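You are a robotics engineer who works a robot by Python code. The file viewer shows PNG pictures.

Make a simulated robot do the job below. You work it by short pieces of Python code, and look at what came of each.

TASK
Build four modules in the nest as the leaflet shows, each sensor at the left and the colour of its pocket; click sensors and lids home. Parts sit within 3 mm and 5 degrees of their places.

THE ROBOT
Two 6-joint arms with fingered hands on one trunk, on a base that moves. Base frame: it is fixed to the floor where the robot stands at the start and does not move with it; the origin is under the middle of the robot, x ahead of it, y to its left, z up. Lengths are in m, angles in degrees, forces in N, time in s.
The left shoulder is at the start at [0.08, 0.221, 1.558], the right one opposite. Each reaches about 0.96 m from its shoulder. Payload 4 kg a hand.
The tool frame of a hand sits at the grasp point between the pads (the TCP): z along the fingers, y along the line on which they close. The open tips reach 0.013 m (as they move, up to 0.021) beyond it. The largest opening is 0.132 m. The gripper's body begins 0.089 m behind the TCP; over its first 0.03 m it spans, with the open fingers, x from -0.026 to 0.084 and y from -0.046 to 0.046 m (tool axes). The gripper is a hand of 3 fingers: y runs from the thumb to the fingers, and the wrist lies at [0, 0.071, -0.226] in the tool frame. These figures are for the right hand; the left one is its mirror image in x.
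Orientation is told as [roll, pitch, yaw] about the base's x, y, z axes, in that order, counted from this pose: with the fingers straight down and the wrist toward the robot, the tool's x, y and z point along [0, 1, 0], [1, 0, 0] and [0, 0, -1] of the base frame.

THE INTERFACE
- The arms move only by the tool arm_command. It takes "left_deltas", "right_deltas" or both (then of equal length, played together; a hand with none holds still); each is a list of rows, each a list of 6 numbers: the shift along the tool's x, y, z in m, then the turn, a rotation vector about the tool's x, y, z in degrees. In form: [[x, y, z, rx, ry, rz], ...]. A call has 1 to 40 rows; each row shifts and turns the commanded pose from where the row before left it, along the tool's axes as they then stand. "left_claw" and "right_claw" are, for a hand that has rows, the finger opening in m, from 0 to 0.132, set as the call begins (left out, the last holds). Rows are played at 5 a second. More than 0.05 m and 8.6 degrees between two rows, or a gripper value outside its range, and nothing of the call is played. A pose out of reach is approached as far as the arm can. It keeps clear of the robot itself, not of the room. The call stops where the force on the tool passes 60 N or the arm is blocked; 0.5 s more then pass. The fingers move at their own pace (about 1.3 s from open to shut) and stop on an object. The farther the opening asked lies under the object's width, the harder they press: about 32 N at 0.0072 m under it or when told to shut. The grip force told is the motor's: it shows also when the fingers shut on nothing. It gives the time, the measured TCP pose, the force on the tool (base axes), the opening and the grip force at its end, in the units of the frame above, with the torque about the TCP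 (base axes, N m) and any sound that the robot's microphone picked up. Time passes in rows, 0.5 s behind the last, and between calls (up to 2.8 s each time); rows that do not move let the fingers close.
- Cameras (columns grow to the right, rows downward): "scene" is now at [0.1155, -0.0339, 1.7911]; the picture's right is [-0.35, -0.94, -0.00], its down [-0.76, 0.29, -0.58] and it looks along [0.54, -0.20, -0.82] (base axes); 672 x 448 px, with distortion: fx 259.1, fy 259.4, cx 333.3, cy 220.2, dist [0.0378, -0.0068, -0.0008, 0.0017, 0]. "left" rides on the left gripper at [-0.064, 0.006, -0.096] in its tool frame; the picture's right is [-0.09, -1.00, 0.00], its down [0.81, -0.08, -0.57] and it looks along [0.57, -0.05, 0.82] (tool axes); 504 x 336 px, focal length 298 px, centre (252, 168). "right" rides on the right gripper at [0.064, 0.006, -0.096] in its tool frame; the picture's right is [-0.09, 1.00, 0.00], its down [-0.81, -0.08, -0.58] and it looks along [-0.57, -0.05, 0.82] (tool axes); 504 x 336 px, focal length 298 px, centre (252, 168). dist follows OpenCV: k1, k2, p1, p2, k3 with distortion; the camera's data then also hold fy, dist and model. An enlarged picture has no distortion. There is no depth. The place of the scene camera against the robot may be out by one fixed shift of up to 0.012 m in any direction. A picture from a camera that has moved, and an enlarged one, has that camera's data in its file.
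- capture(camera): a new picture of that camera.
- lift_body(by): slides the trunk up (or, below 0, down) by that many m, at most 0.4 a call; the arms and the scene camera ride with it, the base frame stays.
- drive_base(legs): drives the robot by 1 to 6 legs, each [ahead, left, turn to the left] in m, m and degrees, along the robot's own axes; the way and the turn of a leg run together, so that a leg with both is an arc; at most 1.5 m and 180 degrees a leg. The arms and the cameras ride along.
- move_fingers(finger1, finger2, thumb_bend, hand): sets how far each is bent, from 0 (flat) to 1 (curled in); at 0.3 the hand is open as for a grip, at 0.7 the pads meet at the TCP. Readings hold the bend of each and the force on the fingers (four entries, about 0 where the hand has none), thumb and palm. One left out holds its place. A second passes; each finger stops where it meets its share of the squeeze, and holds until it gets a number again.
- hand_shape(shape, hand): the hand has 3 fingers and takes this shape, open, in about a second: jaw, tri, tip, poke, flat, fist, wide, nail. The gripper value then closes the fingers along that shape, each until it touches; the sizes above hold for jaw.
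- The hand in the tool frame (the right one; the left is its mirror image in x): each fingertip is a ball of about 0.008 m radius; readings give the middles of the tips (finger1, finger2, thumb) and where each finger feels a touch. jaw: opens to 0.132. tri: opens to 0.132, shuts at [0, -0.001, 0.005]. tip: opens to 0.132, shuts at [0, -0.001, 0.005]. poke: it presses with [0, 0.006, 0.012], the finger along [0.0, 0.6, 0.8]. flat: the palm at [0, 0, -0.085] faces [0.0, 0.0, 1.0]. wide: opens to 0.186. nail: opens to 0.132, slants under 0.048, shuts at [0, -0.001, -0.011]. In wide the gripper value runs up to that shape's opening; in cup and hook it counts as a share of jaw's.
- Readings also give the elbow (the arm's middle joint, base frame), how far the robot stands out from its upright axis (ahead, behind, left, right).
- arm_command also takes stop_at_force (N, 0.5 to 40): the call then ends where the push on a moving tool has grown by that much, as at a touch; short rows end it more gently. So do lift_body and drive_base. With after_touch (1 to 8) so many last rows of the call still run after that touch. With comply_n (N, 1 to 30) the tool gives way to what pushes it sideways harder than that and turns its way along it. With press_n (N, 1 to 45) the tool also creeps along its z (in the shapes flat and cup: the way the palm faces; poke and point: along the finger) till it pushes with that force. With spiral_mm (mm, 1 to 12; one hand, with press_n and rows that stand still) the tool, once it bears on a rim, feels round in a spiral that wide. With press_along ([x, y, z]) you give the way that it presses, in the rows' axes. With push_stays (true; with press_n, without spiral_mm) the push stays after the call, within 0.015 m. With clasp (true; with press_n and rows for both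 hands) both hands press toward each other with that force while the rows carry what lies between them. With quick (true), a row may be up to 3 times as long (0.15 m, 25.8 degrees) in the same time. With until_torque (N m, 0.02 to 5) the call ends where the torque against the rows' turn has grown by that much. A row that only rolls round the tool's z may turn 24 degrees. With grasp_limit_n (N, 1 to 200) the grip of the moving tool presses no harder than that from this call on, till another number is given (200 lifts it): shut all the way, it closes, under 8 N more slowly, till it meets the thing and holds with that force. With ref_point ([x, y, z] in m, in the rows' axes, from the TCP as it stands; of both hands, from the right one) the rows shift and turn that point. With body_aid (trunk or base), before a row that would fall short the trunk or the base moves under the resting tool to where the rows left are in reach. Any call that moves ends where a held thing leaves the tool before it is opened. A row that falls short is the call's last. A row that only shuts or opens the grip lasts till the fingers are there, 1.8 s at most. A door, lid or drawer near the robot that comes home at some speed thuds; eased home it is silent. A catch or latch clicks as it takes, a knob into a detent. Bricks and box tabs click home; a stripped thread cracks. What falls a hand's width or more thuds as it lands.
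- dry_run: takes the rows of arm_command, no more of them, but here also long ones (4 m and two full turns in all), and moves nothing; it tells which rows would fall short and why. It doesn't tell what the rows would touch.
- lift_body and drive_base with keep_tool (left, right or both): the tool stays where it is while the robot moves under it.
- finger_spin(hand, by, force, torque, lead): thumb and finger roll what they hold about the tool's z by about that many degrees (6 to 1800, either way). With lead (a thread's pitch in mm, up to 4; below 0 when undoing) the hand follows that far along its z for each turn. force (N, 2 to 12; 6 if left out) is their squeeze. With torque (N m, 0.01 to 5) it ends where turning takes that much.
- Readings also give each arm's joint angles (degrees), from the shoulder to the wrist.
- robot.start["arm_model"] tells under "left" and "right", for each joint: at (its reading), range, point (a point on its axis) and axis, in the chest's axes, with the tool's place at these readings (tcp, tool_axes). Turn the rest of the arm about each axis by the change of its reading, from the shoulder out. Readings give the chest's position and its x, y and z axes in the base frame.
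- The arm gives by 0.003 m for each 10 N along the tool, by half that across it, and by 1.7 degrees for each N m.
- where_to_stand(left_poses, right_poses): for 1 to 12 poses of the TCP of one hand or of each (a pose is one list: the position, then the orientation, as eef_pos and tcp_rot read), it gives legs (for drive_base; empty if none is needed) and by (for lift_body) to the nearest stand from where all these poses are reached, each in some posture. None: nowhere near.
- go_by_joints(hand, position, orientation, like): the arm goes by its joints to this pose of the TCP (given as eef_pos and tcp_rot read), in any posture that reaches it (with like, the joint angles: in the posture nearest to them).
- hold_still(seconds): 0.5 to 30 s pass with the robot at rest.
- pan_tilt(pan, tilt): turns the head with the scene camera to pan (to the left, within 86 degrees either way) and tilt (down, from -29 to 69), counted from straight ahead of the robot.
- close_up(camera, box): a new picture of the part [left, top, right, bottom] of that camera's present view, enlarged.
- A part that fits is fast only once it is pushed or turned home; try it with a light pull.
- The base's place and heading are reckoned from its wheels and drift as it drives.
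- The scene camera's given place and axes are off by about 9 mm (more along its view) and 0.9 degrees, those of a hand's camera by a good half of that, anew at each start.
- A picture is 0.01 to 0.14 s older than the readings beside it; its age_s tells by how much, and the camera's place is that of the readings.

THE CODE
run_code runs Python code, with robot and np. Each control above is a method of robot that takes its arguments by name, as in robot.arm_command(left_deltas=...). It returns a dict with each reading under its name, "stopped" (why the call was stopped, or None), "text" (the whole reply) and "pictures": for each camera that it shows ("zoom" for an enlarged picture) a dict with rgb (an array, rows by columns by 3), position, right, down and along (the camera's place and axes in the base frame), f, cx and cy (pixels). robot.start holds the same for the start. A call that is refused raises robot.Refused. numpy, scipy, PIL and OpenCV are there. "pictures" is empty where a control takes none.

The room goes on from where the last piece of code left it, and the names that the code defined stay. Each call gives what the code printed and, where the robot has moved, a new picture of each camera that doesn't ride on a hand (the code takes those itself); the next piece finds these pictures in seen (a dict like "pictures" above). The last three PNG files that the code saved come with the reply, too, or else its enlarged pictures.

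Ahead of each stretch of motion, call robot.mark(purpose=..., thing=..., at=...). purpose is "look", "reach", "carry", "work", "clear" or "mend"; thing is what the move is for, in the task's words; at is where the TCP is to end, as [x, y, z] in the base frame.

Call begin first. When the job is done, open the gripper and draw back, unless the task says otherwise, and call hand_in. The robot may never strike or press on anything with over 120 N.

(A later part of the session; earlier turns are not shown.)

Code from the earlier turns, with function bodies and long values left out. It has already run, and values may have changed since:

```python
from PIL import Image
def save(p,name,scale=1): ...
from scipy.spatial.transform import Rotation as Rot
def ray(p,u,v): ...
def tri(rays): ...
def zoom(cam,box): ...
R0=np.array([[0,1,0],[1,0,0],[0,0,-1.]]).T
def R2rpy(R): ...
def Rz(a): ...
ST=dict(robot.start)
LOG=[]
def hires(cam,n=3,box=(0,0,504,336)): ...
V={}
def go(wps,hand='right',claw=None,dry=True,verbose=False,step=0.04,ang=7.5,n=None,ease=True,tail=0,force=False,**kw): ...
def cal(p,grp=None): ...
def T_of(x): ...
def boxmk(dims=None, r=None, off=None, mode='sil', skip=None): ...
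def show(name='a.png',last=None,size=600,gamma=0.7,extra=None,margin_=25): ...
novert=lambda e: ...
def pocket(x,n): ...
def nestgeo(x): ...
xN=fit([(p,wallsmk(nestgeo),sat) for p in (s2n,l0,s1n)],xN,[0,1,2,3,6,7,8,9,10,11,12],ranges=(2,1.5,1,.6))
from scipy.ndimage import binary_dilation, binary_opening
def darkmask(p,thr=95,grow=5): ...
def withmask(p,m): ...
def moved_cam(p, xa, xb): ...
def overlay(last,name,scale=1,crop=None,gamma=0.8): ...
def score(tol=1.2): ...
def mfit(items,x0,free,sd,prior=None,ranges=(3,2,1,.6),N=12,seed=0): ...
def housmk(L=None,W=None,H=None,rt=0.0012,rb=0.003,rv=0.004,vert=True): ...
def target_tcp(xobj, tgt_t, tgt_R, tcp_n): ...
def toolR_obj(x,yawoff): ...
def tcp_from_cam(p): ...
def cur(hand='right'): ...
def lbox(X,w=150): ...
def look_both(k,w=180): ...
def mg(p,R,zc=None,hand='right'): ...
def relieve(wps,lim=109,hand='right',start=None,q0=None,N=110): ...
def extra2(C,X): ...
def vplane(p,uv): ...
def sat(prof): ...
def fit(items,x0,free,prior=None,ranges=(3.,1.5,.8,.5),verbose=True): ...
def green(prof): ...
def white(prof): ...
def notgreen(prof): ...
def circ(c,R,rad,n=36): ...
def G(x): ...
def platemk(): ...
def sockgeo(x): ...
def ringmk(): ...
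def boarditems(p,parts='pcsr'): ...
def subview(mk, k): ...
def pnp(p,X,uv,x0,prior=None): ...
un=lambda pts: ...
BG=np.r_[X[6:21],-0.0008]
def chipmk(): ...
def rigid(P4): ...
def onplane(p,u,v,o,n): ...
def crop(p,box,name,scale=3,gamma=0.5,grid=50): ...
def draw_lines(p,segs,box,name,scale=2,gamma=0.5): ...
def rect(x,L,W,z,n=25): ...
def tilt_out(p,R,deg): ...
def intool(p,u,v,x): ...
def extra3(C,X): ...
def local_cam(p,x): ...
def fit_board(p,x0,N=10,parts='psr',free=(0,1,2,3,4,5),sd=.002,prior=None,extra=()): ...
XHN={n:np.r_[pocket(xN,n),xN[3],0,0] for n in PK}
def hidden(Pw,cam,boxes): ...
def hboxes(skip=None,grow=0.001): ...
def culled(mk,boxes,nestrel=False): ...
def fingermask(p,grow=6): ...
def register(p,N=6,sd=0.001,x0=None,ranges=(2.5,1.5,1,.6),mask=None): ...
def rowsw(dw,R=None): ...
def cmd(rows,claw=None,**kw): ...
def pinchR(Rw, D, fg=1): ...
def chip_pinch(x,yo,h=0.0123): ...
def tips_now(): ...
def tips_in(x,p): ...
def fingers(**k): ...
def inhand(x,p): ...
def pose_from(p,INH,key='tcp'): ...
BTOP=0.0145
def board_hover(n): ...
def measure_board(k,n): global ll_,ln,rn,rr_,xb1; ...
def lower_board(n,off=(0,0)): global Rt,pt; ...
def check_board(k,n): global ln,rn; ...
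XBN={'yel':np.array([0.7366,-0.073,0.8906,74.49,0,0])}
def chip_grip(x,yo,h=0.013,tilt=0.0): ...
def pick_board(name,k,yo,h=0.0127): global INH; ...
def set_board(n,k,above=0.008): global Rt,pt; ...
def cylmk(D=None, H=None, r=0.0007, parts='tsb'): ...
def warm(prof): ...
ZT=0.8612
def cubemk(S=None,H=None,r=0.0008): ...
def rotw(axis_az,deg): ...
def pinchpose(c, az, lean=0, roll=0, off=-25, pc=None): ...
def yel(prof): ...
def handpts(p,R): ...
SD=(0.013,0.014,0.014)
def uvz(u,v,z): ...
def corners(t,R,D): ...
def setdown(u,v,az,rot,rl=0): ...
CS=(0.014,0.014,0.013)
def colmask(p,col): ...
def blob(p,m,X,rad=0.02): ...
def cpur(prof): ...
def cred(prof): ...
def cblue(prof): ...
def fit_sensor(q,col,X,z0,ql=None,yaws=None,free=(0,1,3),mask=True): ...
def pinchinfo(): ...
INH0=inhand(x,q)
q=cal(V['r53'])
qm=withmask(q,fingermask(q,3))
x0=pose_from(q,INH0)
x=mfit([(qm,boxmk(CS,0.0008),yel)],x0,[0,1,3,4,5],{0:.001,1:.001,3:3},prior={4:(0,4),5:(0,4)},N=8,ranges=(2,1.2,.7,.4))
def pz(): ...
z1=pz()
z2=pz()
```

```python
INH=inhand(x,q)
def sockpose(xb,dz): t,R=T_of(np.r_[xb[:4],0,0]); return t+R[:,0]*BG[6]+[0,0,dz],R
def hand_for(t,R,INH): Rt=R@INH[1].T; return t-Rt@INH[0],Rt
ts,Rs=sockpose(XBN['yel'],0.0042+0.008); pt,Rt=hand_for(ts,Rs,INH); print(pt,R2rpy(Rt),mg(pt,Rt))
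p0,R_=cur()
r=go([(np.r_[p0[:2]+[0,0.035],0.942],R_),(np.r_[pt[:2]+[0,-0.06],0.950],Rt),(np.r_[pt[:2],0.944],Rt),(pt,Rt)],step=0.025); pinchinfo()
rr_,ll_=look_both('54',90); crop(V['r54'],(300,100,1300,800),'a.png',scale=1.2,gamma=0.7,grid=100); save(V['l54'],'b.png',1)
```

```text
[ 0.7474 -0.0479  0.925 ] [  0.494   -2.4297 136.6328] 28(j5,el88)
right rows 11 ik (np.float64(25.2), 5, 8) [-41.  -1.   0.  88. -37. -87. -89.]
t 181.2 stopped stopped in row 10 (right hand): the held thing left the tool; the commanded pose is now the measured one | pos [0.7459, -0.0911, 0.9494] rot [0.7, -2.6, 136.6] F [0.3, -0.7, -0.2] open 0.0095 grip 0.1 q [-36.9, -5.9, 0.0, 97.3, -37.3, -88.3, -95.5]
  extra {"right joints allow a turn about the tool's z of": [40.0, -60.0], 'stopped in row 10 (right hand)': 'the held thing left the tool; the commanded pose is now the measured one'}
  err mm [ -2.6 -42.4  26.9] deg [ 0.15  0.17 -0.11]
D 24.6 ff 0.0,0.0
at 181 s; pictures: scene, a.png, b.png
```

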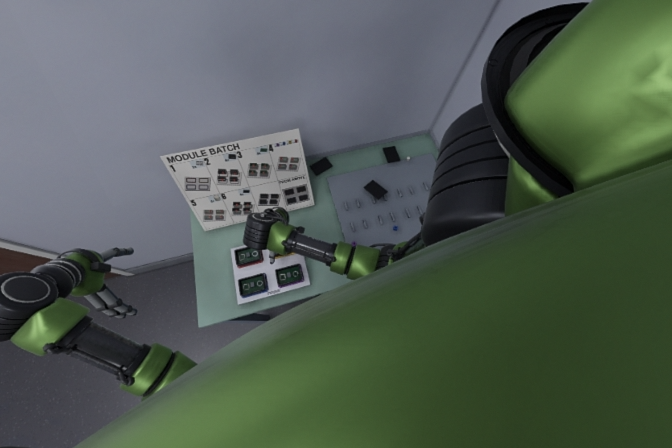

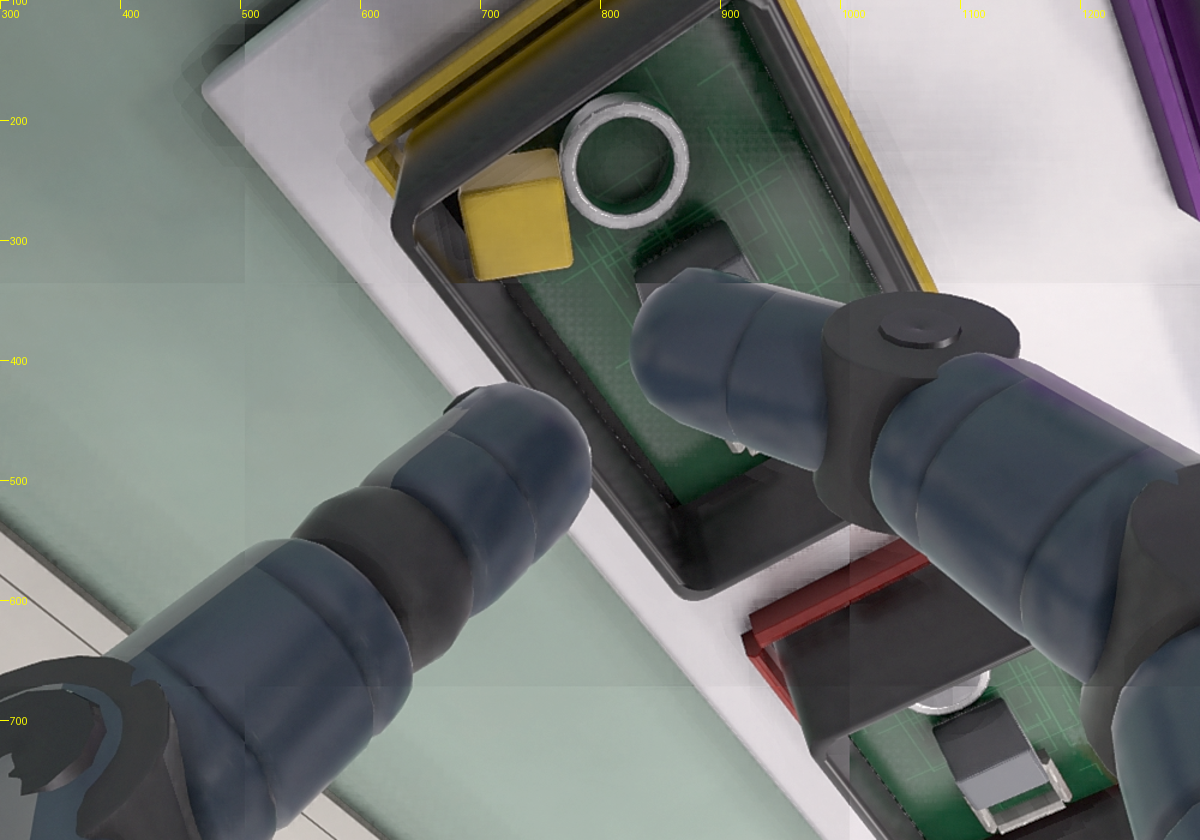

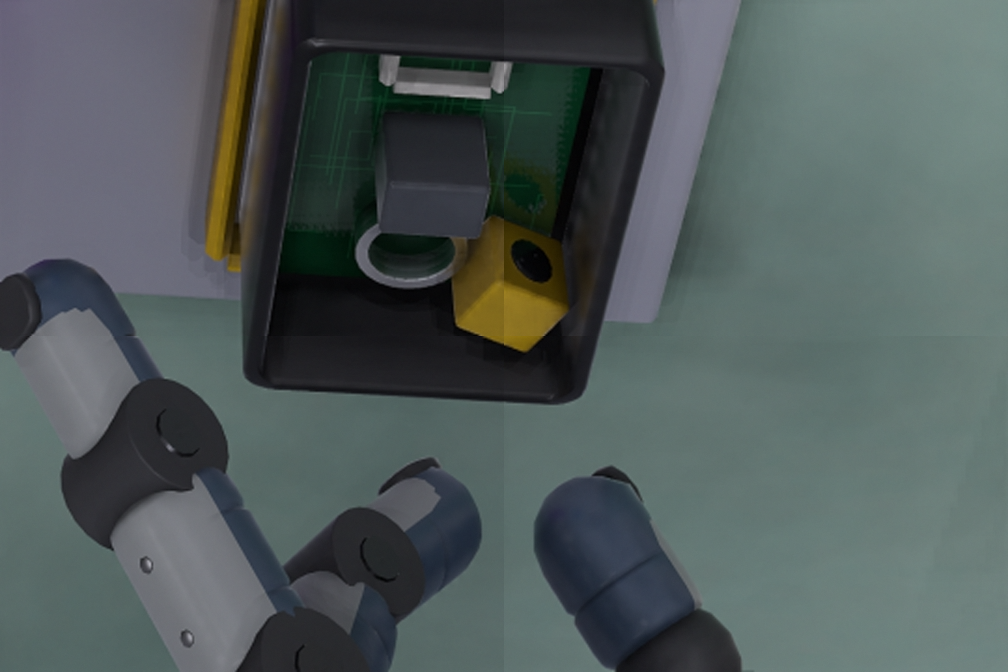

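```python
print([ (k,v) for k,v in LOG[-1].items() if 'sound' in k or 'heard' in k], LOG[-1]['text'][-600:])
rn,xa=register(rr_,N=3); ln,xb=register(ll_,N=2)
x0=np.r_[pocket(xN,'yel')+[0,0,BTOP],xN[3],0,0]
rnm=withmask(rn,fingermask(rn,4)|binary_dilation(colmask(rn,'yel'),iterations=4))
xb_=mfit(boarditems(rnm,'r')+boarditems(ln,'rc'),x0,[0,1,2,3],{0:.001,1:.001,3:1},prior={2:(x0[2],.002)},N=8,ranges=(2,1.2,.8,.5)); print(xb_,(xb_[:3]-XHN['yel'][:3])@Rz(XHN['yel'][3])*1000); show('a.png',size=450)
c,_=tri([ray(rn,733,275),ray(ln,512,283)]); print(c,_)
best=None
for y in (30,40,50,60):
    x=fit([(rn,boxmk(SD,0.0008),yel),(ln,boxmk(SD,0.0008),yel)],np.r_[c[:2],c[2]-0.007,y,0,0],[0,1,2,3,4,5],prior={4:(0,5),5:(0,5)},ranges=(2.5,1.5,.8,.5),verbose=False); s=score()
    if best is None or s>best[0]: best=(s,x)
xc=fit([(rn,boxmk(SD,0.0008),yel),(ln,boxmk(SD,0.0008),yel)],best[1],[0,1,2,3,4,5],prior={4:(0,5),5:(0,5)},ranges=(.8,.5)); print(xc); show('b.png',size=450)
tb,Rb=T_of(xb_); print('cube corners on the board',np.round((corners(*T_of(xc),SD)-tb)@Rb*1000,1))
```

```text
[] .001], [-0.0003, -0.0097, 0.0042]]
right_joint angles: [-36.9, -5.9, 0.0, 97.3, -37.3, -88.3, -95.5]
right_elbow: [0.4424, -0.2754, 1.2061]
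right joints allow a turn about the tool's z of: [40.0, -60.0]
trunk travel left (down, up): [-0.838, 0.002]
robot x, y, heading: [0.3495, -0.0581, 4.7]
stands out: [0.522, 0.29, 0.394, 0.321]
chest position: [0.3517, -0.0587, 1.5856]
chest axes: [[0.9972, 0.0748, -0.0012], [-0.0748, 0.9972, -0.0001], [0.0012, 0.0002, 1.0]]
head pan, tilt: [-35.1, 68.7]
stopped in row 10 (right hand): the held thing left the tool; the commanded pose is now the measured one
  best 91
   n 102/202 med|e| 0.49px in1px 0.85 px/mm 4.8
   sd [0.17 0.17 0.25 0.12 0.15 0.18]
  nest seen at [-1.25  0.4   0.65] [-0.04  0.06  0.06]
  best 13
   n 13/251 med|e| 0.05px in1px 1.00 px/mm 6.7
   sd [0.64 1.93 1.   0.23 0.2  0.2 ]
  nest seen at [-1.33  0.37 -0.04] [-0.02  0.   -0.  ]
  best 97
   n 42/48 med|e| 0.34px in1px 0.95 px/mm 5.9
   n 33/48 med|e| 0.74px in1px 0.73 px/mm 6.3
   n 40/42 med|e| 0.64px in1px 0.68 px/mm 6.4
   sd [0.1  0.1  0.12 0.34]
[ 0.7365 -0.0725  0.8891 73.8121  0.      0.    ] [-0.3822  0.4025 12.8753]
[ 0.7445 -0.1027  0.8958] [np.float64(0.0006266415368912012), np.float64(0.0006266415368911857)]
   n 50/60 med|e| 0.41px in1px 0.80 px/mm 5.9
   n 54/60 med|e| 0.57px in1px 0.74 px/mm 6.2
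   sd [0.16 0.18 0.13 1.01 0.95 1.41]
[ 0.7444 -0.1022  0.8895 50.0363  1.2622 -0.4042]
cube corners on the board [[-35.1 -19.7   0.2]
 [-35.3 -19.9  14.2]
 [-29.5  -6.9   0.5]
 [-29.7  -7.1  14.5]
 [-23.2 -24.9   0.3]
 [-23.4 -25.1  14.3]
 [-17.6 -12.1   0.6]
 [-17.8 -12.3  14.6]]
at 181 s; pictures: a.png, b.png
```

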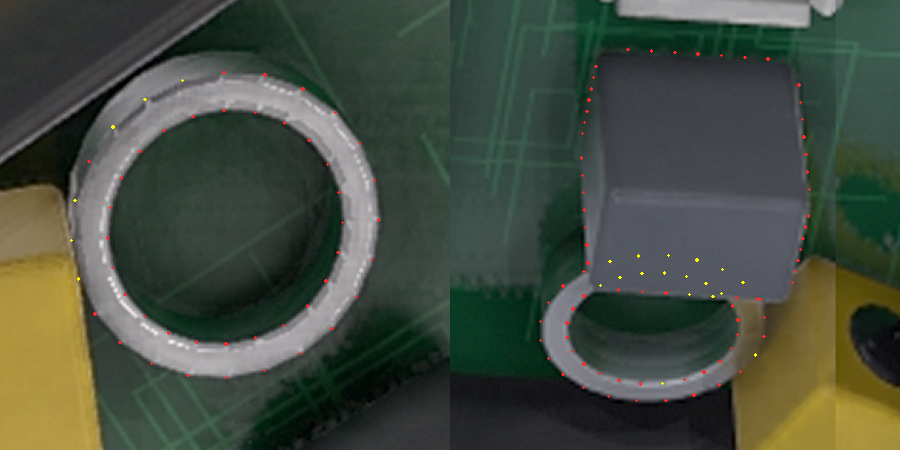

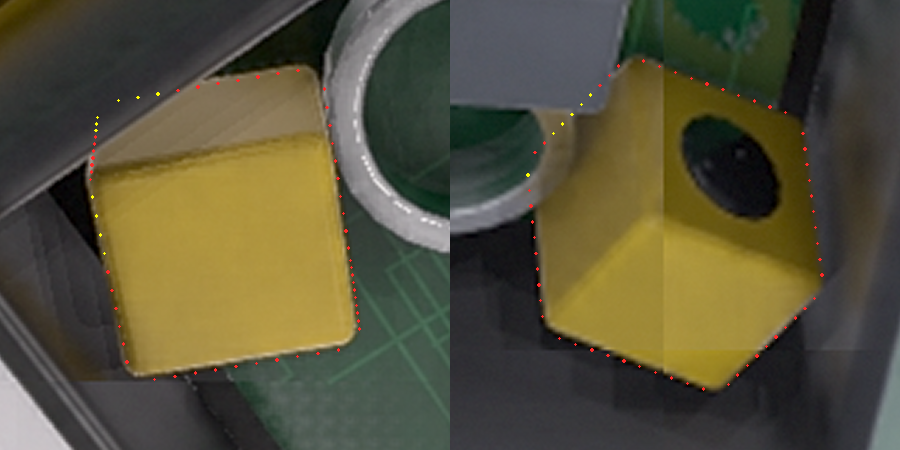

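```python
BTOP=0.013
tb,Rb=T_of(xb_); cc=tb+Rb@np.array([BG[15],0,0.015])
for lean in (0,3,6):
  for roll in (0,3,6,9):
    R=rotw(73.8-90,roll)@rotw(73.8,lean)@Rz(73.8)@R0
    print(lean,roll,[mg(cc+[0,0,dz]-R@[0,0,.005],R) for dz in (0,0.03)],[mg(uvz(0.76,0.0,ZT+h)-R@[0,0,.005],R) for h in (0.075,0.02)])
for az in (74,90,100):
  for roll in (20,40,58):
    R=rotw(az-90,roll)@Rz(az)@R0; print(az,roll,mg(uvz(0.76,-0.02,ZT+.038)-R@[0,0,.005],R))
for i,l in enumerate(LOG):
    if l.get('right_finger_force',0)>2.5 and l.get('right_opening',1)<0.03: print(l['time_s'],l['right_opening'],l['right_finger_force'],l['right_fingertips'],l['right_finger forces'])
```

```text
0 0 ['-1(j5,el77)', '-5(j5,el83)'] ['1(j5,el96)', '9(j5,el85)']
0 3 ['1(j5,el79)', '-4(j5,el86)'] ['3(j5,el97)', '11(j5,el86)']
0 6 ['3(j5,el82)', '-2(j5,el88)'] ['5(j5,el99)', '13(j5,el88)']
0 9 ['5(j5,el84)', '1(j5,el90)'] ['7(j5,el100)', '16(j5,el90)']
3 0 ['-1(j5,el75)', '-6(j5,el82)'] ['-0(j5,el94)', '8(j5,el83)']
3 3 ['1(j5,el78)', '-4(j5,el84)'] ['2(j5,el96)', '10(j5,el85)']
3 6 ['2(j5,el81)', '-2(j5,el87)'] ['4(j5,el98)', '12(j5,el87)']
3 9 ['5(j5,el83)', '-0(j5,el89)'] ['6(j5,el99)', '14(j5,el88)']
6 0 ['-2(j5,el74)', '-7(j5,el80)'] ['-1(j5,el93)', '7(j5,el81)']
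6 3 ['-0(j5,el76)', '-5(j5,el83)'] ['1(j5,el94)', '9(j5,el83)']
6 6 ['2(j5,el79)', '-3(j5,el85)'] ['2(j5,el96)', '11(j5,el85)']
6 9 ['4(j5,el81)', '-1(j5,el87)'] ['4(j5,el97)', '13(j5,el86)']
74 20 23(j5,el98)
74 40 35(j5,el97)
74 58 38(j5,el88)
90 20 28(j5,el98)
90 40 34(j5,el94)
90 58 34(j5,el83)
100 20 31(j5,el97)
100 40 34(j5,el92)
100 58 31(j5,el79)
82.0 0.0115 5.8 [[0.0122, 0.0143, 0.0047], [-0.0121, 0.0151, 0.0045], [0.0001, -0.0124, 0.0041]] [1.3, 2.7, 0.1, 0.0, 3.5, 0.1]
85.6 0.0099 8.0 [[0.0117, 0.0116, 0.004], [-0.0121, 0.0151, 0.0045], [-0.0004, -0.0106, 0.0033]] [3.5, 5.3, 0.0, 0.0, 6.5, 0.0]
88.0 0.0095 8.5 [[0.0114, 0.0129, 0.0052], [-0.0121, 0.0151, 0.0045], [0.0, -0.0101, 0.0031]] [4.3, 5.8, 0.1, 0.1, 7.5, 0.1]
101.1 0.0139 5.3 [[0.0127, 0.014, 0.0063], [-0.0115, 0.0766, 0.0048], [-0.0003, -0.0129, 0.0055]] [4.7, 0.0, 0.1, 0.0, 5.5, 0.0]
104.6 0.0133 6.7 [[0.0126, 0.0168, 0.008], [-0.0115, 0.0766, 0.0048], [-0.0001, -0.0096, 0.0035]] [6.2, 0.0, 0.1, 0.1, 6.8, 0.0]
107.1 0.0139 7.0 [[0.0118, 0.0162, 0.0077], [-0.0115, 0.0766, 0.0048], [0.0, -0.0099, 0.004]] [5.5, 0.0, 0.0, 0.1, 9.4, 0.0]
108.4 0.0157 3.0 [[0.0122, 0.0189, 0.0072], [-0.0115, 0.0766, 0.0048], [0.0003, -0.0084, 0.0022]] [3.0, 0.0, 0.1, 0.0, 3.6, 0.1]
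109.8 0.0169 4.2 [[0.0124, 0.0183, 0.0071], [-0.0115, 0.0766, 0.0048], [0.0006, -0.0121, 0.0032]] [2.2, 0.1, 0.1, 0.0, 6.6, 0.0]
110.7 0.0178 4.5 [[0.0119, 0.0173, 0.0066], [-0.0115, 0.0766, 0.0048], [0.0006, -0.0129, 0.0043]] [3.4, 0.0, 0.1, 0.1, 6.0, 0.0]
121.6 0.0113 3.2 [[0.0121, 0.0142, 0.0044], [-0.0122, 0.0112, 0.0051], [0.0004, -0.0139, 0.0043]] [1.8, 1.5, 0.0, 0.1, 2.3, 0.0]
127.4 0.0091 3.3 [[0.0117, 0.0128, 0.0053], [-0.0122, 0.0112, 0.0051], [0.0004, -0.0139, 0.0043]] [2.2, 1.5, 0.0, 0.0, 2.0, 0.0]
129.1 0.009 2.6 [[0.0117, 0.0128, 0.0053], [-0.0122, 0.0112, 0.0051], [0.0004, -0.0139, 0.0043]] [2.3, 1.7, 0.0, 0.0, 2.9, 0.0]
133.3 0.0167 4.4 [[0.0127, 0.0163, 0.0052], [-0.0124, 0.0126, 0.0045], [0.0005, -0.0142, 0.0027]] [0.0, 0.0, 0.0, 0.1, 0.0, 0.0]
141.0 0.0102 3.2 [[0.012, 0.0132, 0.0049], [-0.0126, 0.016, 0.0053], [0.0, -0.0141, 0.0037]] [0.6, 0.7, 0.0, 0.0, 1.3, 0.0]
146.9 0.0087 4.3 [[0.0119, 0.0122, 0.0048], [-0.012, 0.0145, 0.0053], [-0.0002, -0.0115, 0.0043]] [1.0, 3.4, 0.1, 0.0, 3.3, 0.1]
148.5 0.0087 3.7 [[0.0119, 0.0122, 0.0048], [-0.012, 0.0145, 0.0053], [-0.0002, -0.0115, 0.0043]] [1.1, 3.5, 0.0, 0.1, 3.3, 0.0]
at 181 s; pictures: none, as the robot has not moved
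```

```python
def chipgrip(xb,roll,h):
    tb,Rb=T_of(np.r_[xb[:4],0,0]); R=rotw(xb[3]-90,roll)@Rz(xb[3])@R0; c=tb+Rb@np.array([BG[15],0.0003,h]); return c-R@np.array([0,0,.0043]),R
pG,RG=chipgrip(xb_,3.5,0.0147); p1,R1=chipgrip(xb_,6.5,0.026); print(mg(pG,RG),mg(p1,R1))
robot.mark(purpose='mend',thing='board in the yellow pocket, to get the fallen yellow sensor out',at=[float(a) for a in pG])
p0,R_=cur()
pm,Rm_=chipgrip(xb_,8,0.045); Rm_=Rz(25)@Rm_
r=go([(pm,Rm_),(p1,R1)],claw=0.018,grasp_limit_n=200,step=0.02)
print(ST['right_fingertips'])
rr_,ll_=look_both('55',110); crop(V['r55'],(300,100,1300,800),'a.png',scale=1.2,gamma=0.7,grid=100); save(V['l55'],'b.png',1)
rn,xa=register(rr_,N=3); p_,R_=rn['tcp_n']; print(np.round((p_+np.array(ST['right_fingertips'])@R_.T-tb)@Rb*1000,1))
```

```text
2(j5,el80) 2(j5,el84)
right rows 11 ik (np.float64(1.9), 5, 10) [ -34.    2.    0.   84.  -20. -113.  -39.]
t 183.9 stopped None | pos [0.7359, -0.0741, 0.9172] rot [-0.2, -6.5, 73.9] F [-1.2, 0.3, 0.4] open 0.0184 grip 0.1 q [-34.3, 1.6, 0.0, 84.4, -20.4, -112.8, -38.6]
  extra {"right joints allow a turn about the tool's z of": [0.0, -130.0]}
  err mm [ 1.1  0.8 -0.8] deg [ 0.06 -0.19  0.04]
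[[0.0121, 0.0171, 0.0053], [-0.0132, 0.0173, 0.0049], [-0.0004, -0.0184, 0.0034]]
tile mismatch 0 1 265.7 -663.6 2732.4
tile mismatch 1 1 -238.3 -663.6 2732.4
  best 47
   n 47/120 med|e| 0.12px in1px 1.00 px/mm 7.5
   sd [0.41 0.59 0.94 0.12 0.2  0.2 ]
  nest seen at [-1.    0.97  0.04] [-0.09 -0.01 -0.02]
[[ 16.7  10.3  26.1]
 [ 16.9 -15.   26.6]
 [-18.7  -2.3  23.9]]
at 184 s; pictures: scene, a.png, b.png
```

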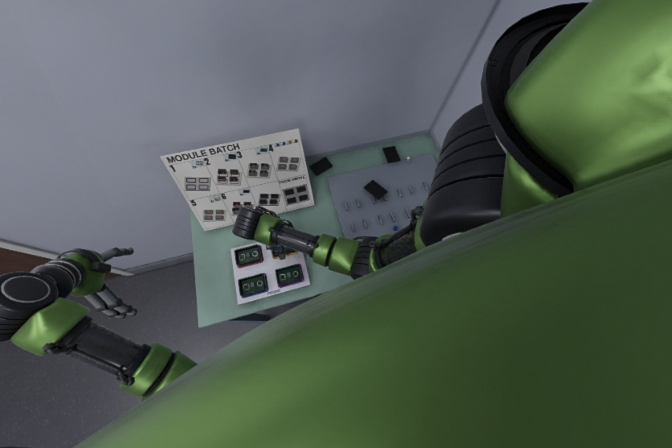

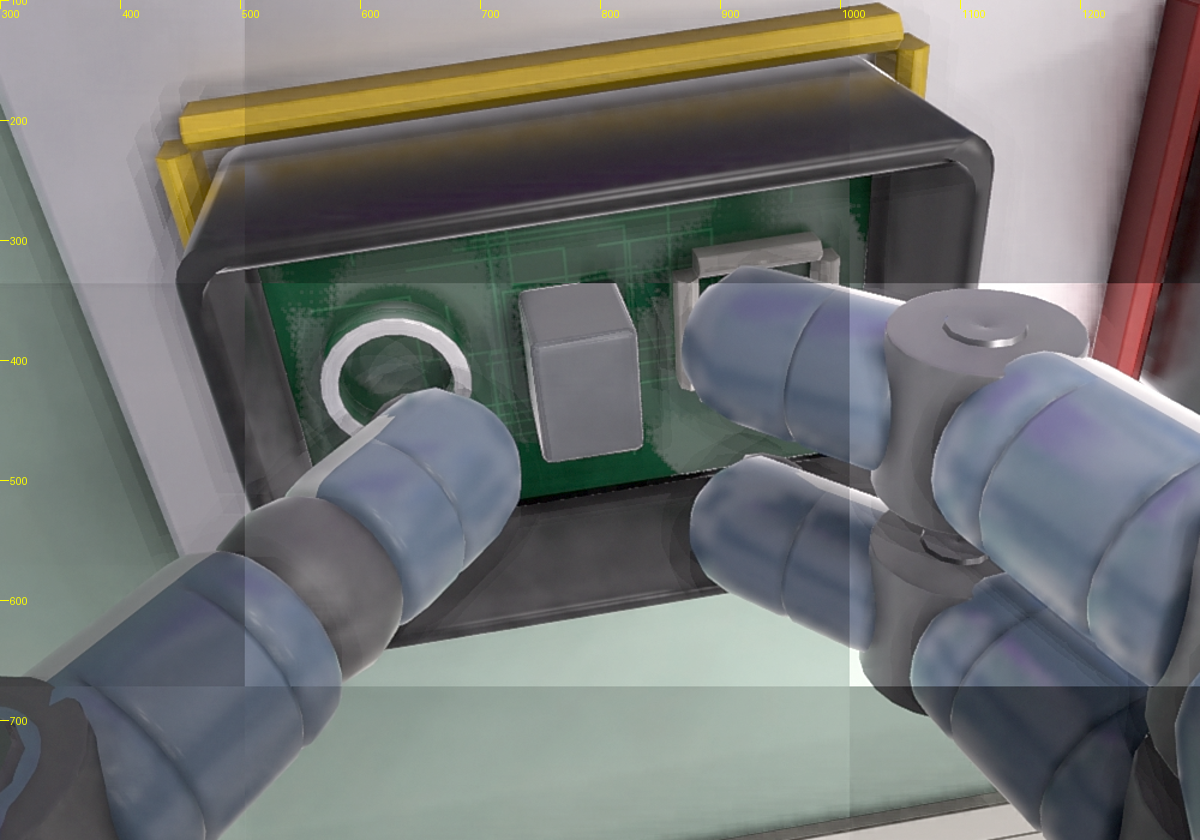

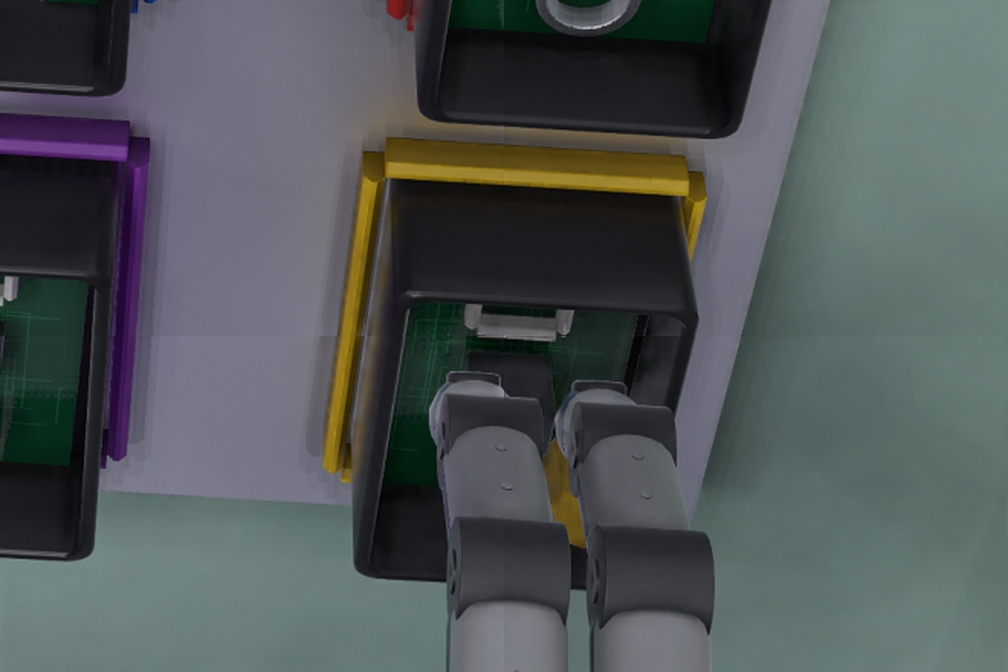

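```python
qm=withmask(rr_,fingermask(rr_,5))
xq=mfit(boarditems(qm,'src'),xb_,[0,1,3],{0:.001,1:.001,3:1},N=6,ranges=(2,1.2,.8,.5)); print(xq,tips_in(xq,rr_)); show('a.png',size=500)
if np.linalg.norm(xq[:2]-xb_[:2])<0.003:
    pG,RG=chipgrip(xq,3.5,0.0140); pG=pG+T_of(xq)[1][:,1]*0.0005
    r=go([(pG+[0,0,0.007],RG),(pG,RG)],step=0.005,stop_at_force=2,force=True)
    print(ST['right_fingertips'],ST['right_finger forces'])
    V['r56']=hires('right',3); q=cal(V['r56']); qm=withmask(q,fingermask(q,5))
    xq2=mfit(boarditems(qm,'src'),xq,[0,1,3],{0:.001,1:.001,3:1},N=6,ranges=(2,1.2,.8,.5)); print(xq2,tips_in(xq2,q)); crop(V['r56'],(400,200,1200,700),'b.png',scale=1.4,gamma=0.7,grid=100)
```

```text
best 61
   n 17/56 med|e| 0.82px in1px 0.65 px/mm 6.6
   n 32/48 med|e| 0.15px in1px 1.00 px/mm 6.9
   n 38/42 med|e| 1.38px in1px 0.42 px/mm 6.9
   sd [0.12 0.08 0.3 ]
[ 0.7363 -0.0716  0.8891 72.5457  0.      0.    ] [[ 16.2  11.5  26.1]
 [ 16.9 -13.8  26.6]
 [-19.   -1.8  23.9]]
right rows 5 ik (np.float64(0.5), 5, 1) [ -35.    4.    0.   80.  -21. -114.  -36.]
t 185.6 stopped stopped in row 5 (right hand): the force on the tool changed by as much as was asked; the commanded pose now lies on the row's line, as far along as the tool got | pos [0.7349, -0.0742, 0.9092] rot [0.2, -3.4, 72.5] F [0.2, 0.0, 0.8] open 0.0188 grip 0.1 q [-35.2, 3.7, 0.0, 80.0, -20.7, -114.2, -36.4]
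  extra {"right joints allow a turn about the tool's z of": [0.0, -130.0], 'stopped in row 5 (right hand)': "the force on the tool changed by as much as was asked; the commanded pose now lies on the row's line, as far along as the tool got"}
  err mm [ 0.5 -1.6  1.7] deg [-0.04  0.2  -0.07]
[[0.0121, 0.0171, 0.0053], [-0.0132, 0.0173, 0.0049], [-0.0004, -0.0184, 0.0034]] [0.0, 0.1, 0.0, 0.0, 0.0, 0.1]
  best 49
   n 5/56 med|e| 0.31px in1px 0.80 px/mm 7.1
   n 19/48 med|e| 0.29px in1px 0.89 px/mm 7.2
   n 37/42 med|e| 0.57px in1px 0.73 px/mm 7.5
   sd [0.11 0.1  0.34]
[ 0.7356 -0.0721  0.8891 74.4732  0.      0.    ] [[ 15.9  10.9  15.8]
 [ 15.2 -14.4  16.1]
 [-20.   -0.3  15.5]]
at 186 s; pictures: scene, a.png, b.png
```

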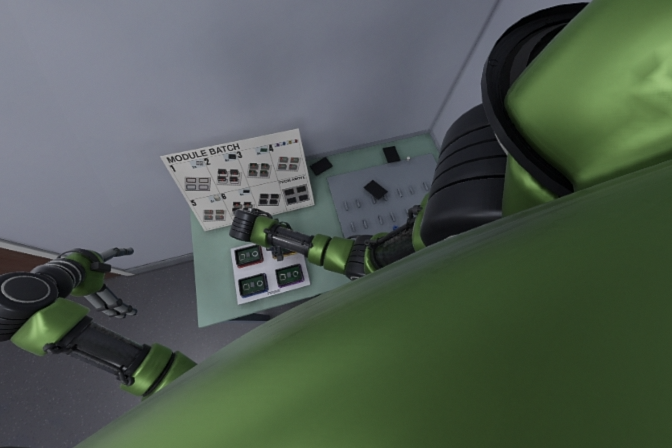

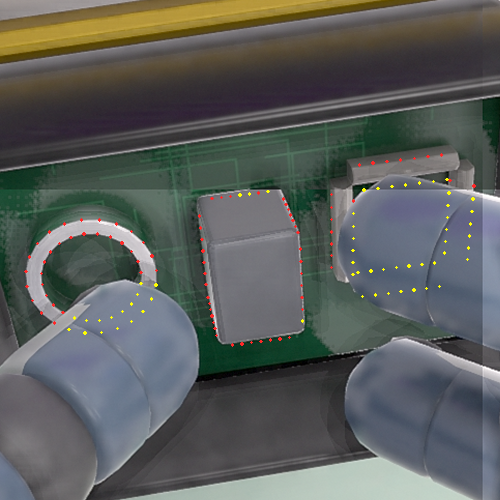

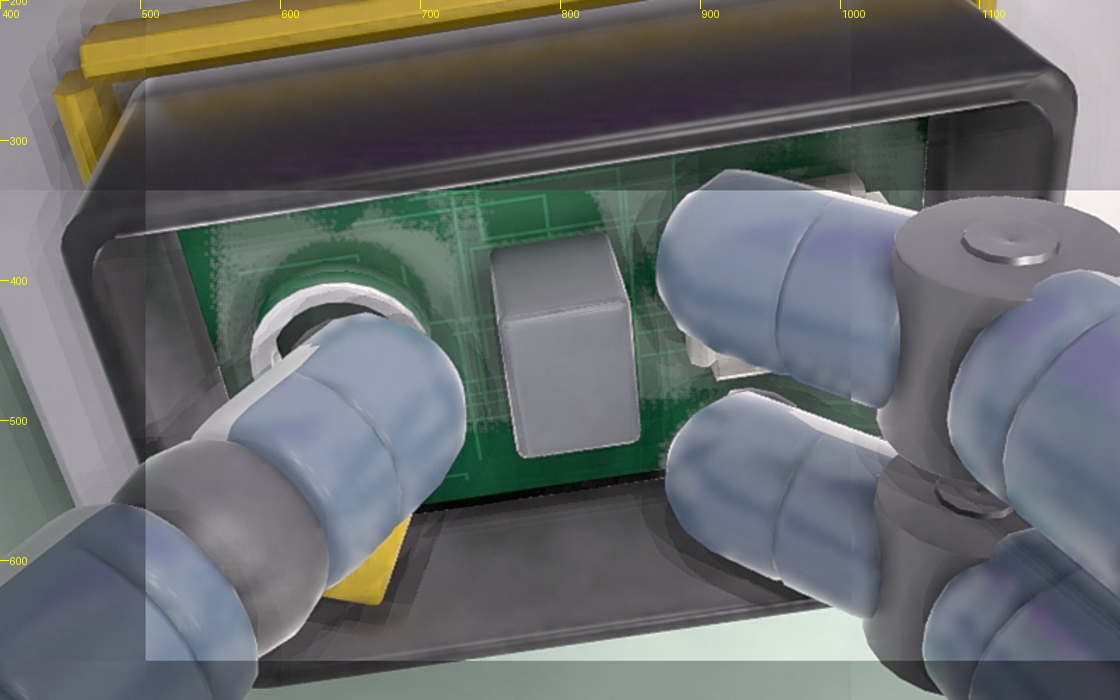

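```python
r=cmd(rowsw([Rb[:,0]*0.0009+Rb[:,1]*0.0011])+[[0.]*6],claw=0.0,grasp_limit_n=5)
print(r.get('right_touch'))
V['r57']=hires('right',3); q=cal(V['r57']); qm=withmask(q,fingermask(q,5))
xq3=mfit(boarditems(qm,'src'),xq2,[0,1,3],{0:.001,1:.001,3:1},N=6,ranges=(2,1.2,.8,.5)); print(xq3,tips_in(xq3,q)); crop(V['r57'],(400,200,1200,700),'b.png',scale=1.4,gamma=0.7,grid=100)
p_,R_=q['tcp']; print([np.round((p_+R_@np.array(t)-xq3[:3])@T_of(xq3)[1]*1000,1) for t in r.get('right_touch',[]) if t])
```

```text
t 186.5 stopped None | pos [0.7353, -0.0742, 0.9093] rot [0.2, -3.3, 72.4] F [0.3, -1.6, -0.4] open 0.0093 grip 5.0 q [-35.4, 3.8, 0.0, 79.9, -20.7, -114.3, -36.2]
  extra {'right_touch': [[0.0093, 0.0071, 0.0061], [-0.0071, 0.0077, 0.0056], [0.0051, -0.0146, 0.0147]], "right joints allow a turn about the tool's z of": [0.0, -130.0]}
  tips [[0.0121, 0.0131, 0.0042], [-0.012, 0.013, 0.0052], [0.0003, -0.0151, 0.0051]] ff [2.3, 1.7, 0.0, 0.0, 5.5, 0.0]
[[0.0093, 0.0071, 0.0061], [-0.0071, 0.0077, 0.0056], [0.0051, -0.0146, 0.0147]]
  best 44
   n 5/56 med|e| 1.46px in1px 0.20 px/mm 7.0
   n 20/48 med|e| 0.31px in1px 1.00 px/mm 7.1
   n 26/42 med|e| 0.66px in1px 0.77 px/mm 7.3
   sd [0.14 0.11 0.41]
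[ 0.7357 -0.0708  0.8891 72.9435  0.      0.    ] [[ 11.1  12.1  17.4]
 [ 10.9 -12.   16.3]
 [-17.1   0.5  14.8]]
[array([ 5.2,  9.3, 15.1]), array([ 5.7, -7.1, 15.6]), array([-16. ,   5.3,   5.3])]
at 187 s; pictures: scene, b.png
```

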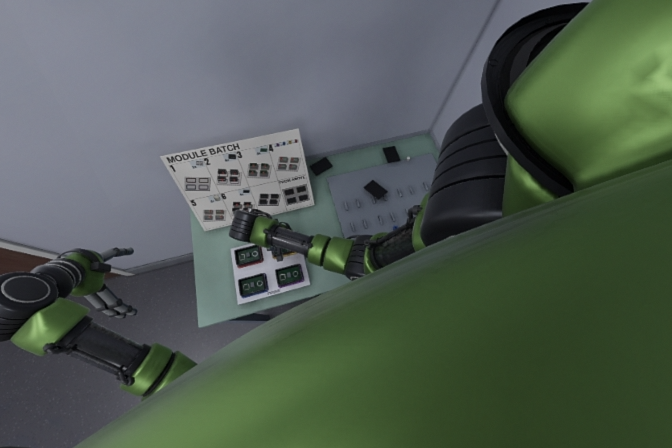

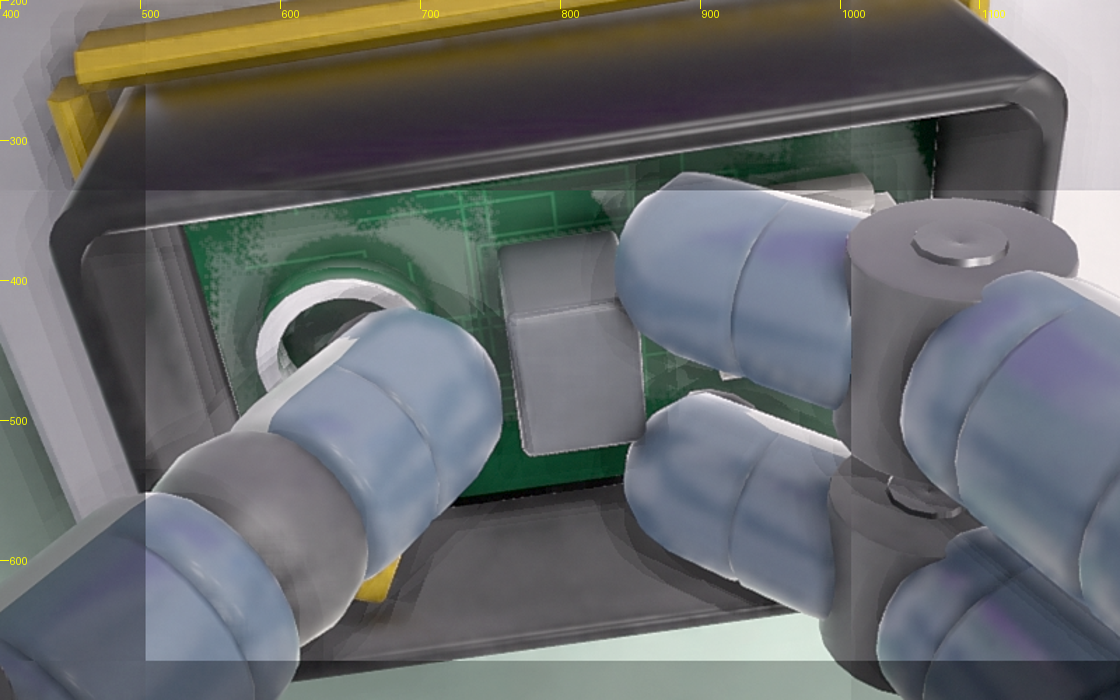

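```python
r=cmd(rowsw([[0,0,0.0013]])+[[0.]*6])
print(r.get('right_touch'))
def chipcheck(k):
    global q,xq3
    V['r'+k]=hires('right',3); q=cal(V['r'+k]); qm=withmask(q,fingermask(q,5))
    xq3=mfit(boarditems(qm,'src'),xq3,[0,1,3],{0:.001,1:.001,3:1},N=6,ranges=(2,1.2,.8,.5)); print(xq3,tips_in(xq3,q)); crop(V['r'+k],(400,200,1200,700),'b.png',scale=1.4,gamma=0.7,grid=100)
    p_,R_=q['tcp']; print([np.round((p_+R_@np.array(t)-xq3[:3])@T_of(xq3)[1]*1000,1) for t in LOG[-1].get('right_touch',[]) if t])
chipcheck('58')
```

```text
t 187.4 stopped None | pos [0.7337, -0.0727, 0.9102] rot [0.1, -3.4, 72.3] F [0.1, 1.0, -0.3] open 0.0095 grip 3.2 q [-35.4, 3.7, 0.0, 80.3, -20.6, -114.6, -36.2]
  extra {'right_touch': [[0.0094, 0.0064, 0.0062], [-0.0071, 0.0069, 0.0057], [-0.0002, -0.0047, 0.0048]], "right joints allow a turn about the tool's z of": [0.0, -130.0]}
  tips [[0.0118, 0.0117, 0.0047], [-0.0117, 0.0124, 0.0048], [0.0007, -0.0128, 0.0041]] ff [2.2, 1.3, 0.0, 0.0, 3.2, 0.1]
[[0.0094, 0.0064, 0.0062], [-0.0071, 0.0069, 0.0057], [-0.0002, -0.0047, 0.0048]]
  best 30
   n 4/56 med|e| 1.02px in1px 0.50 px/mm 6.9
   n 22/48 med|e| 0.34px in1px 0.77 px/mm 7.0
   n 17/42 med|e| 0.73px in1px 0.59 px/mm 7.3
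   sd [0.15 0.14 0.45]
[ 0.7358 -0.0726  0.8891 74.2762  0.      0.    ] [[ 11.3  12.4  17.6]
 [ 11.3 -11.1  17.4]
 [-13.5   2.1  16.6]]
[array([ 6. , 10.2, 15.7]), array([ 6. , -6.3, 16.2]), array([-5.4,  0.9, 16.4])]
at 187 s; pictures: scene, b.png
```

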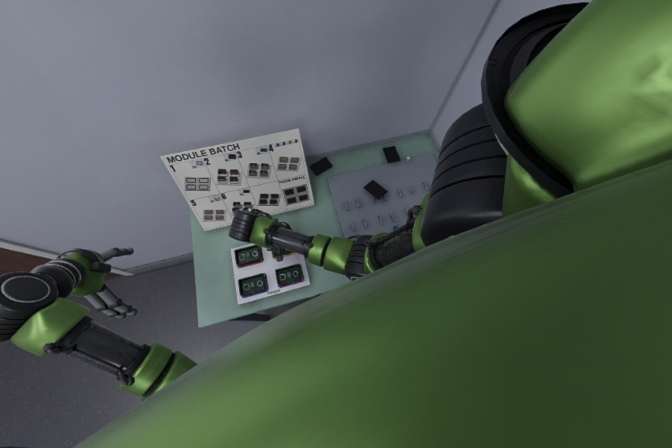

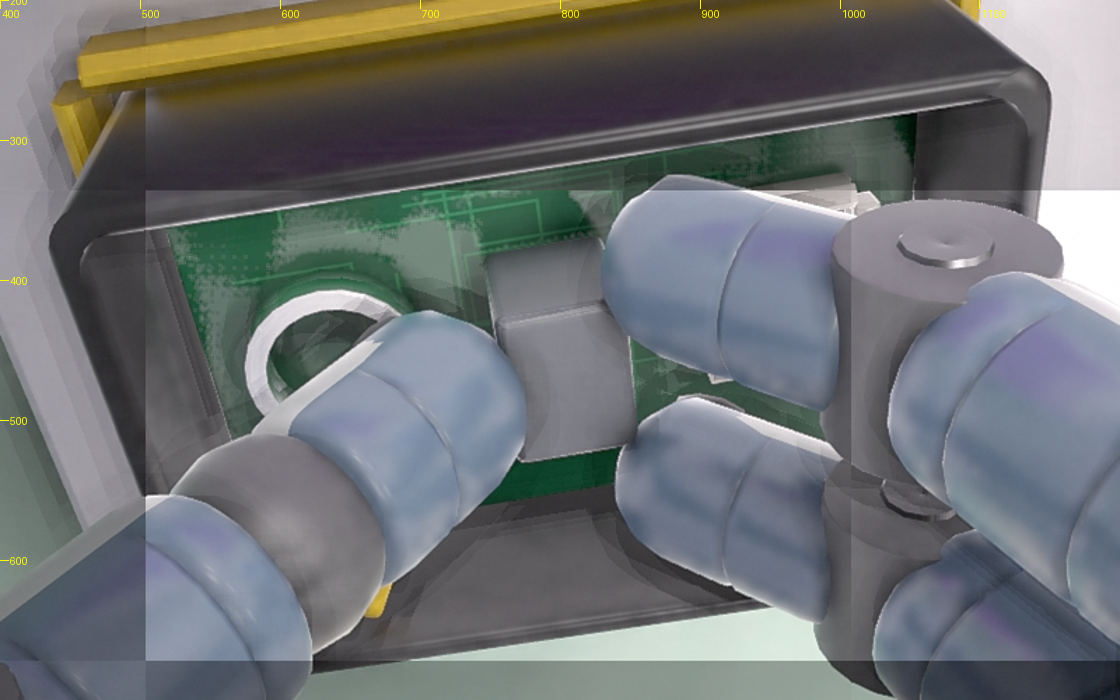

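```python
xb0=np.r_[xq3[:2],0.890,74.2,0,0]; INB=inhand(xb0,q)
def boardR(yaw,tilt): return Rz(yaw)@Rot.from_euler('y',-tilt,degrees=True).as_matrix()   # tilt>0: the socket end rises
w=[hand_for(xb0[:3]+[0,0,dz/1000],boardR(74.2,dz*0.24),INB) for dz in (8,20,35)]
print([mg(*a) for a in w])
r=go(w,step=0.006,stop_at_force=3)
print(ST['right_fingertips'],ST['right_finger forces'],r.get('right_touch'))
rr_,ll_=look_both('59',110); crop(V['r59'],(300,100,1300,800),'a.png',scale=1.2,gamma=0.7,grid=100); save(V['l59'],'b.png',1)
```

```text
['1(j5,el84)', '1(j5,el88)', '1(j5,el94)']
right rows 8 ik (np.float64(0.6), 5, 1) [ -32.   -2.    0.   94.  -17. -114.  -41.]
t 189.5 stopped None | pos [0.7334, -0.0755, 0.9445] rot [0.5, -11.6, 72.4] F [-0.1, 0.2, -0.1] open 0.0094 grip 3.8 q [-32.3, -1.9, 0.0, 93.3, -17.4, -114.2, -40.0]
  extra {'right_touch': [[0.009, 0.0064, 0.0064], [-0.0067, 0.0073, 0.0063], [-0.0004, -0.0062, 0.0048]], "right joints allow a turn about the tool's z of": [0.0, -130.0]}
  err mm [0.1 0.6 0.3] deg [-0.25  0.08 -0.02]
[[0.0118, 0.0117, 0.0047], [-0.0117, 0.0124, 0.0048], [0.0004, -0.0126, 0.0041]] [2.1, 1.3, 0.0, 0.1, 3.2, 0.1] [[0.009, 0.0064, 0.0064], [-0.0067, 0.0073, 0.0063], [-0.0004, -0.0062, 0.0048]]
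tile mismatch 0 1 274.9 -791.9 2732.4
tile mismatch 1 1 -229.1 -791.9 2732.4
at 189 s; pictures: scene, a.png, b.png
```

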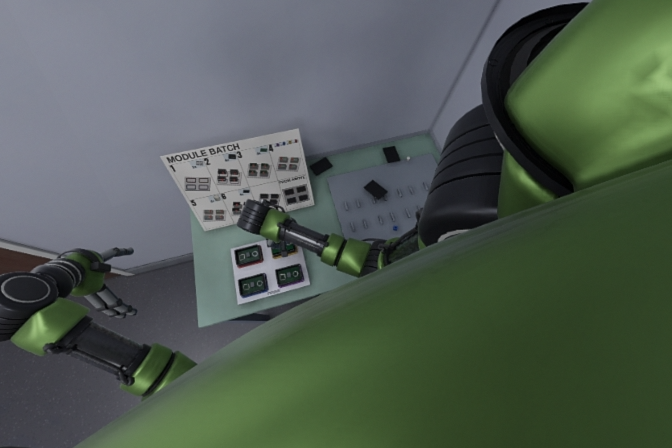

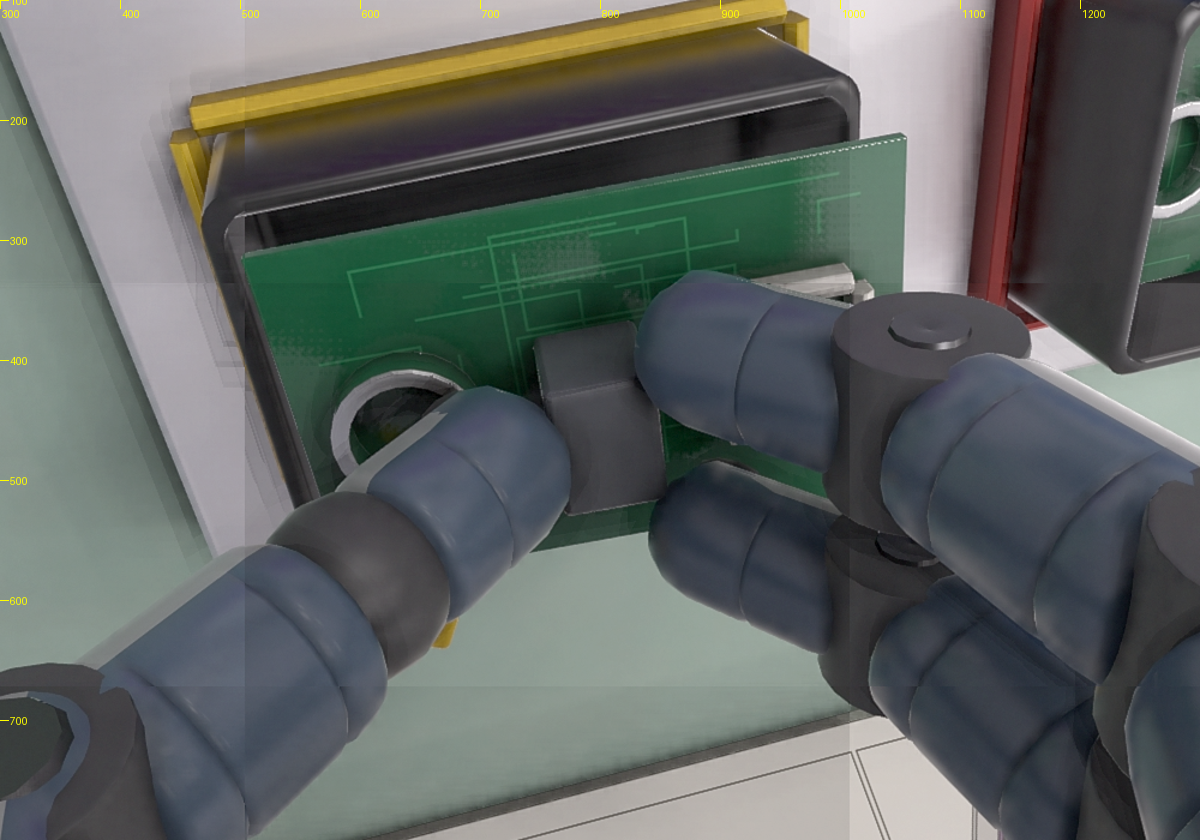

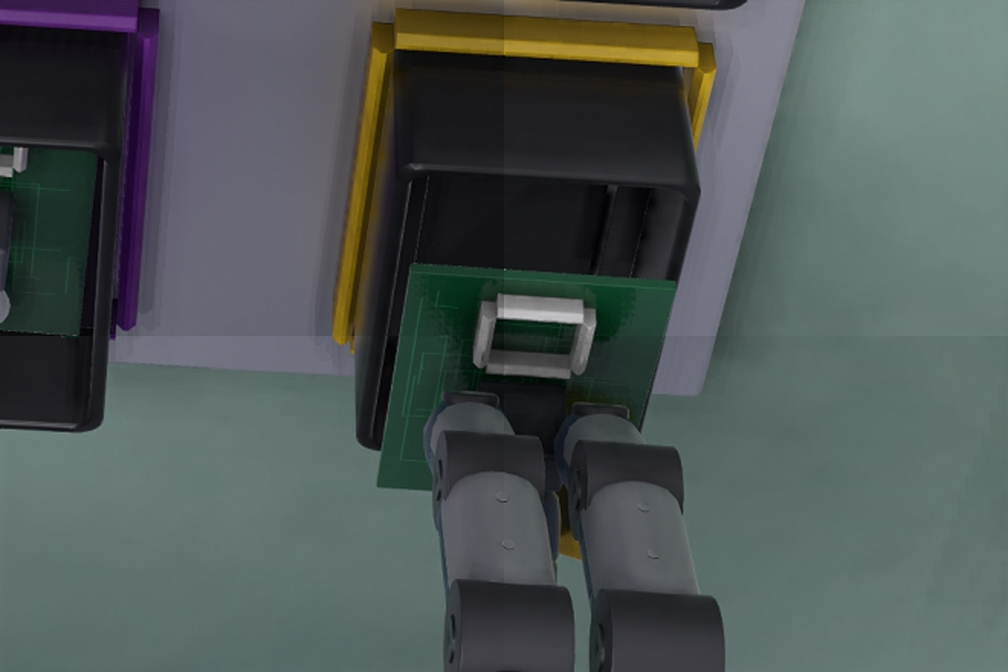

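```python
V['l59']=hires('left',2,lbox(cur()[0]+[0,0.0,-0.02],108)); ll_=cal(V['l59'])
qm=withmask(rr_,fingermask(rr_,5)); lm=withmask(ll_,fingermask(ll_,5))
x0=pose_from(rr_,INB); print(x0)
xa_=mfit(boarditems(qm,'prc'),x0,[0,1,2,3,4,5],{0:.001,1:.001,3:1},prior={4:(x0[4],3),5:(x0[5],3),2:(x0[2],.002)},N=8,ranges=(3,1.5,.8,.5)); print('r',xa_)
xb1=mfit(boarditems(qm,'prc')+boarditems(lm,'ps'),xa_,[0,1,2,3,4,5],{0:.001,1:.001,3:1},prior={4:(x0[4],3),5:(x0[5],3),2:(x0[2],.002)},N=8,ranges=(3,1.5,.8,.5)); print('rl',xb1); show('a.png',size=600)
```

```text
[ 0.7359 -0.0721  0.9253 74.1798  0.0088 -8.1343]
  best 92
   n 58/104 med|e| 0.35px in1px 0.90 px/mm 7.0
   n 22/48 med|e| 0.23px in1px 1.00 px/mm 7.2
   n 24/42 med|e| 1.12px in1px 0.50 px/mm 7.5
   sd [0.14 0.08 0.24 0.32 0.59 0.51]
r [ 0.7346 -0.0716  0.9259 75.7998 -0.8296 -6.6701]
  best 119
   n 52/104 med|e| 0.31px in1px 0.81 px/mm 7.0
   n 21/48 med|e| 0.62px in1px 0.76 px/mm 7.2
   n 10/42 med|e| 1.83px in1px 0.20 px/mm 7.3
   n 43/104 med|e| 0.84px in1px 0.65 px/mm 5.6
   n 39/56 med|e| 1.16px in1px 0.36 px/mm 5.8
   sd [0.11 0.08 0.19 0.25 0.43 0.34]
rl [ 0.7342 -0.0713  0.9262 76.2053 -1.3336 -5.8886]
at 189 s; pictures: a.png
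```

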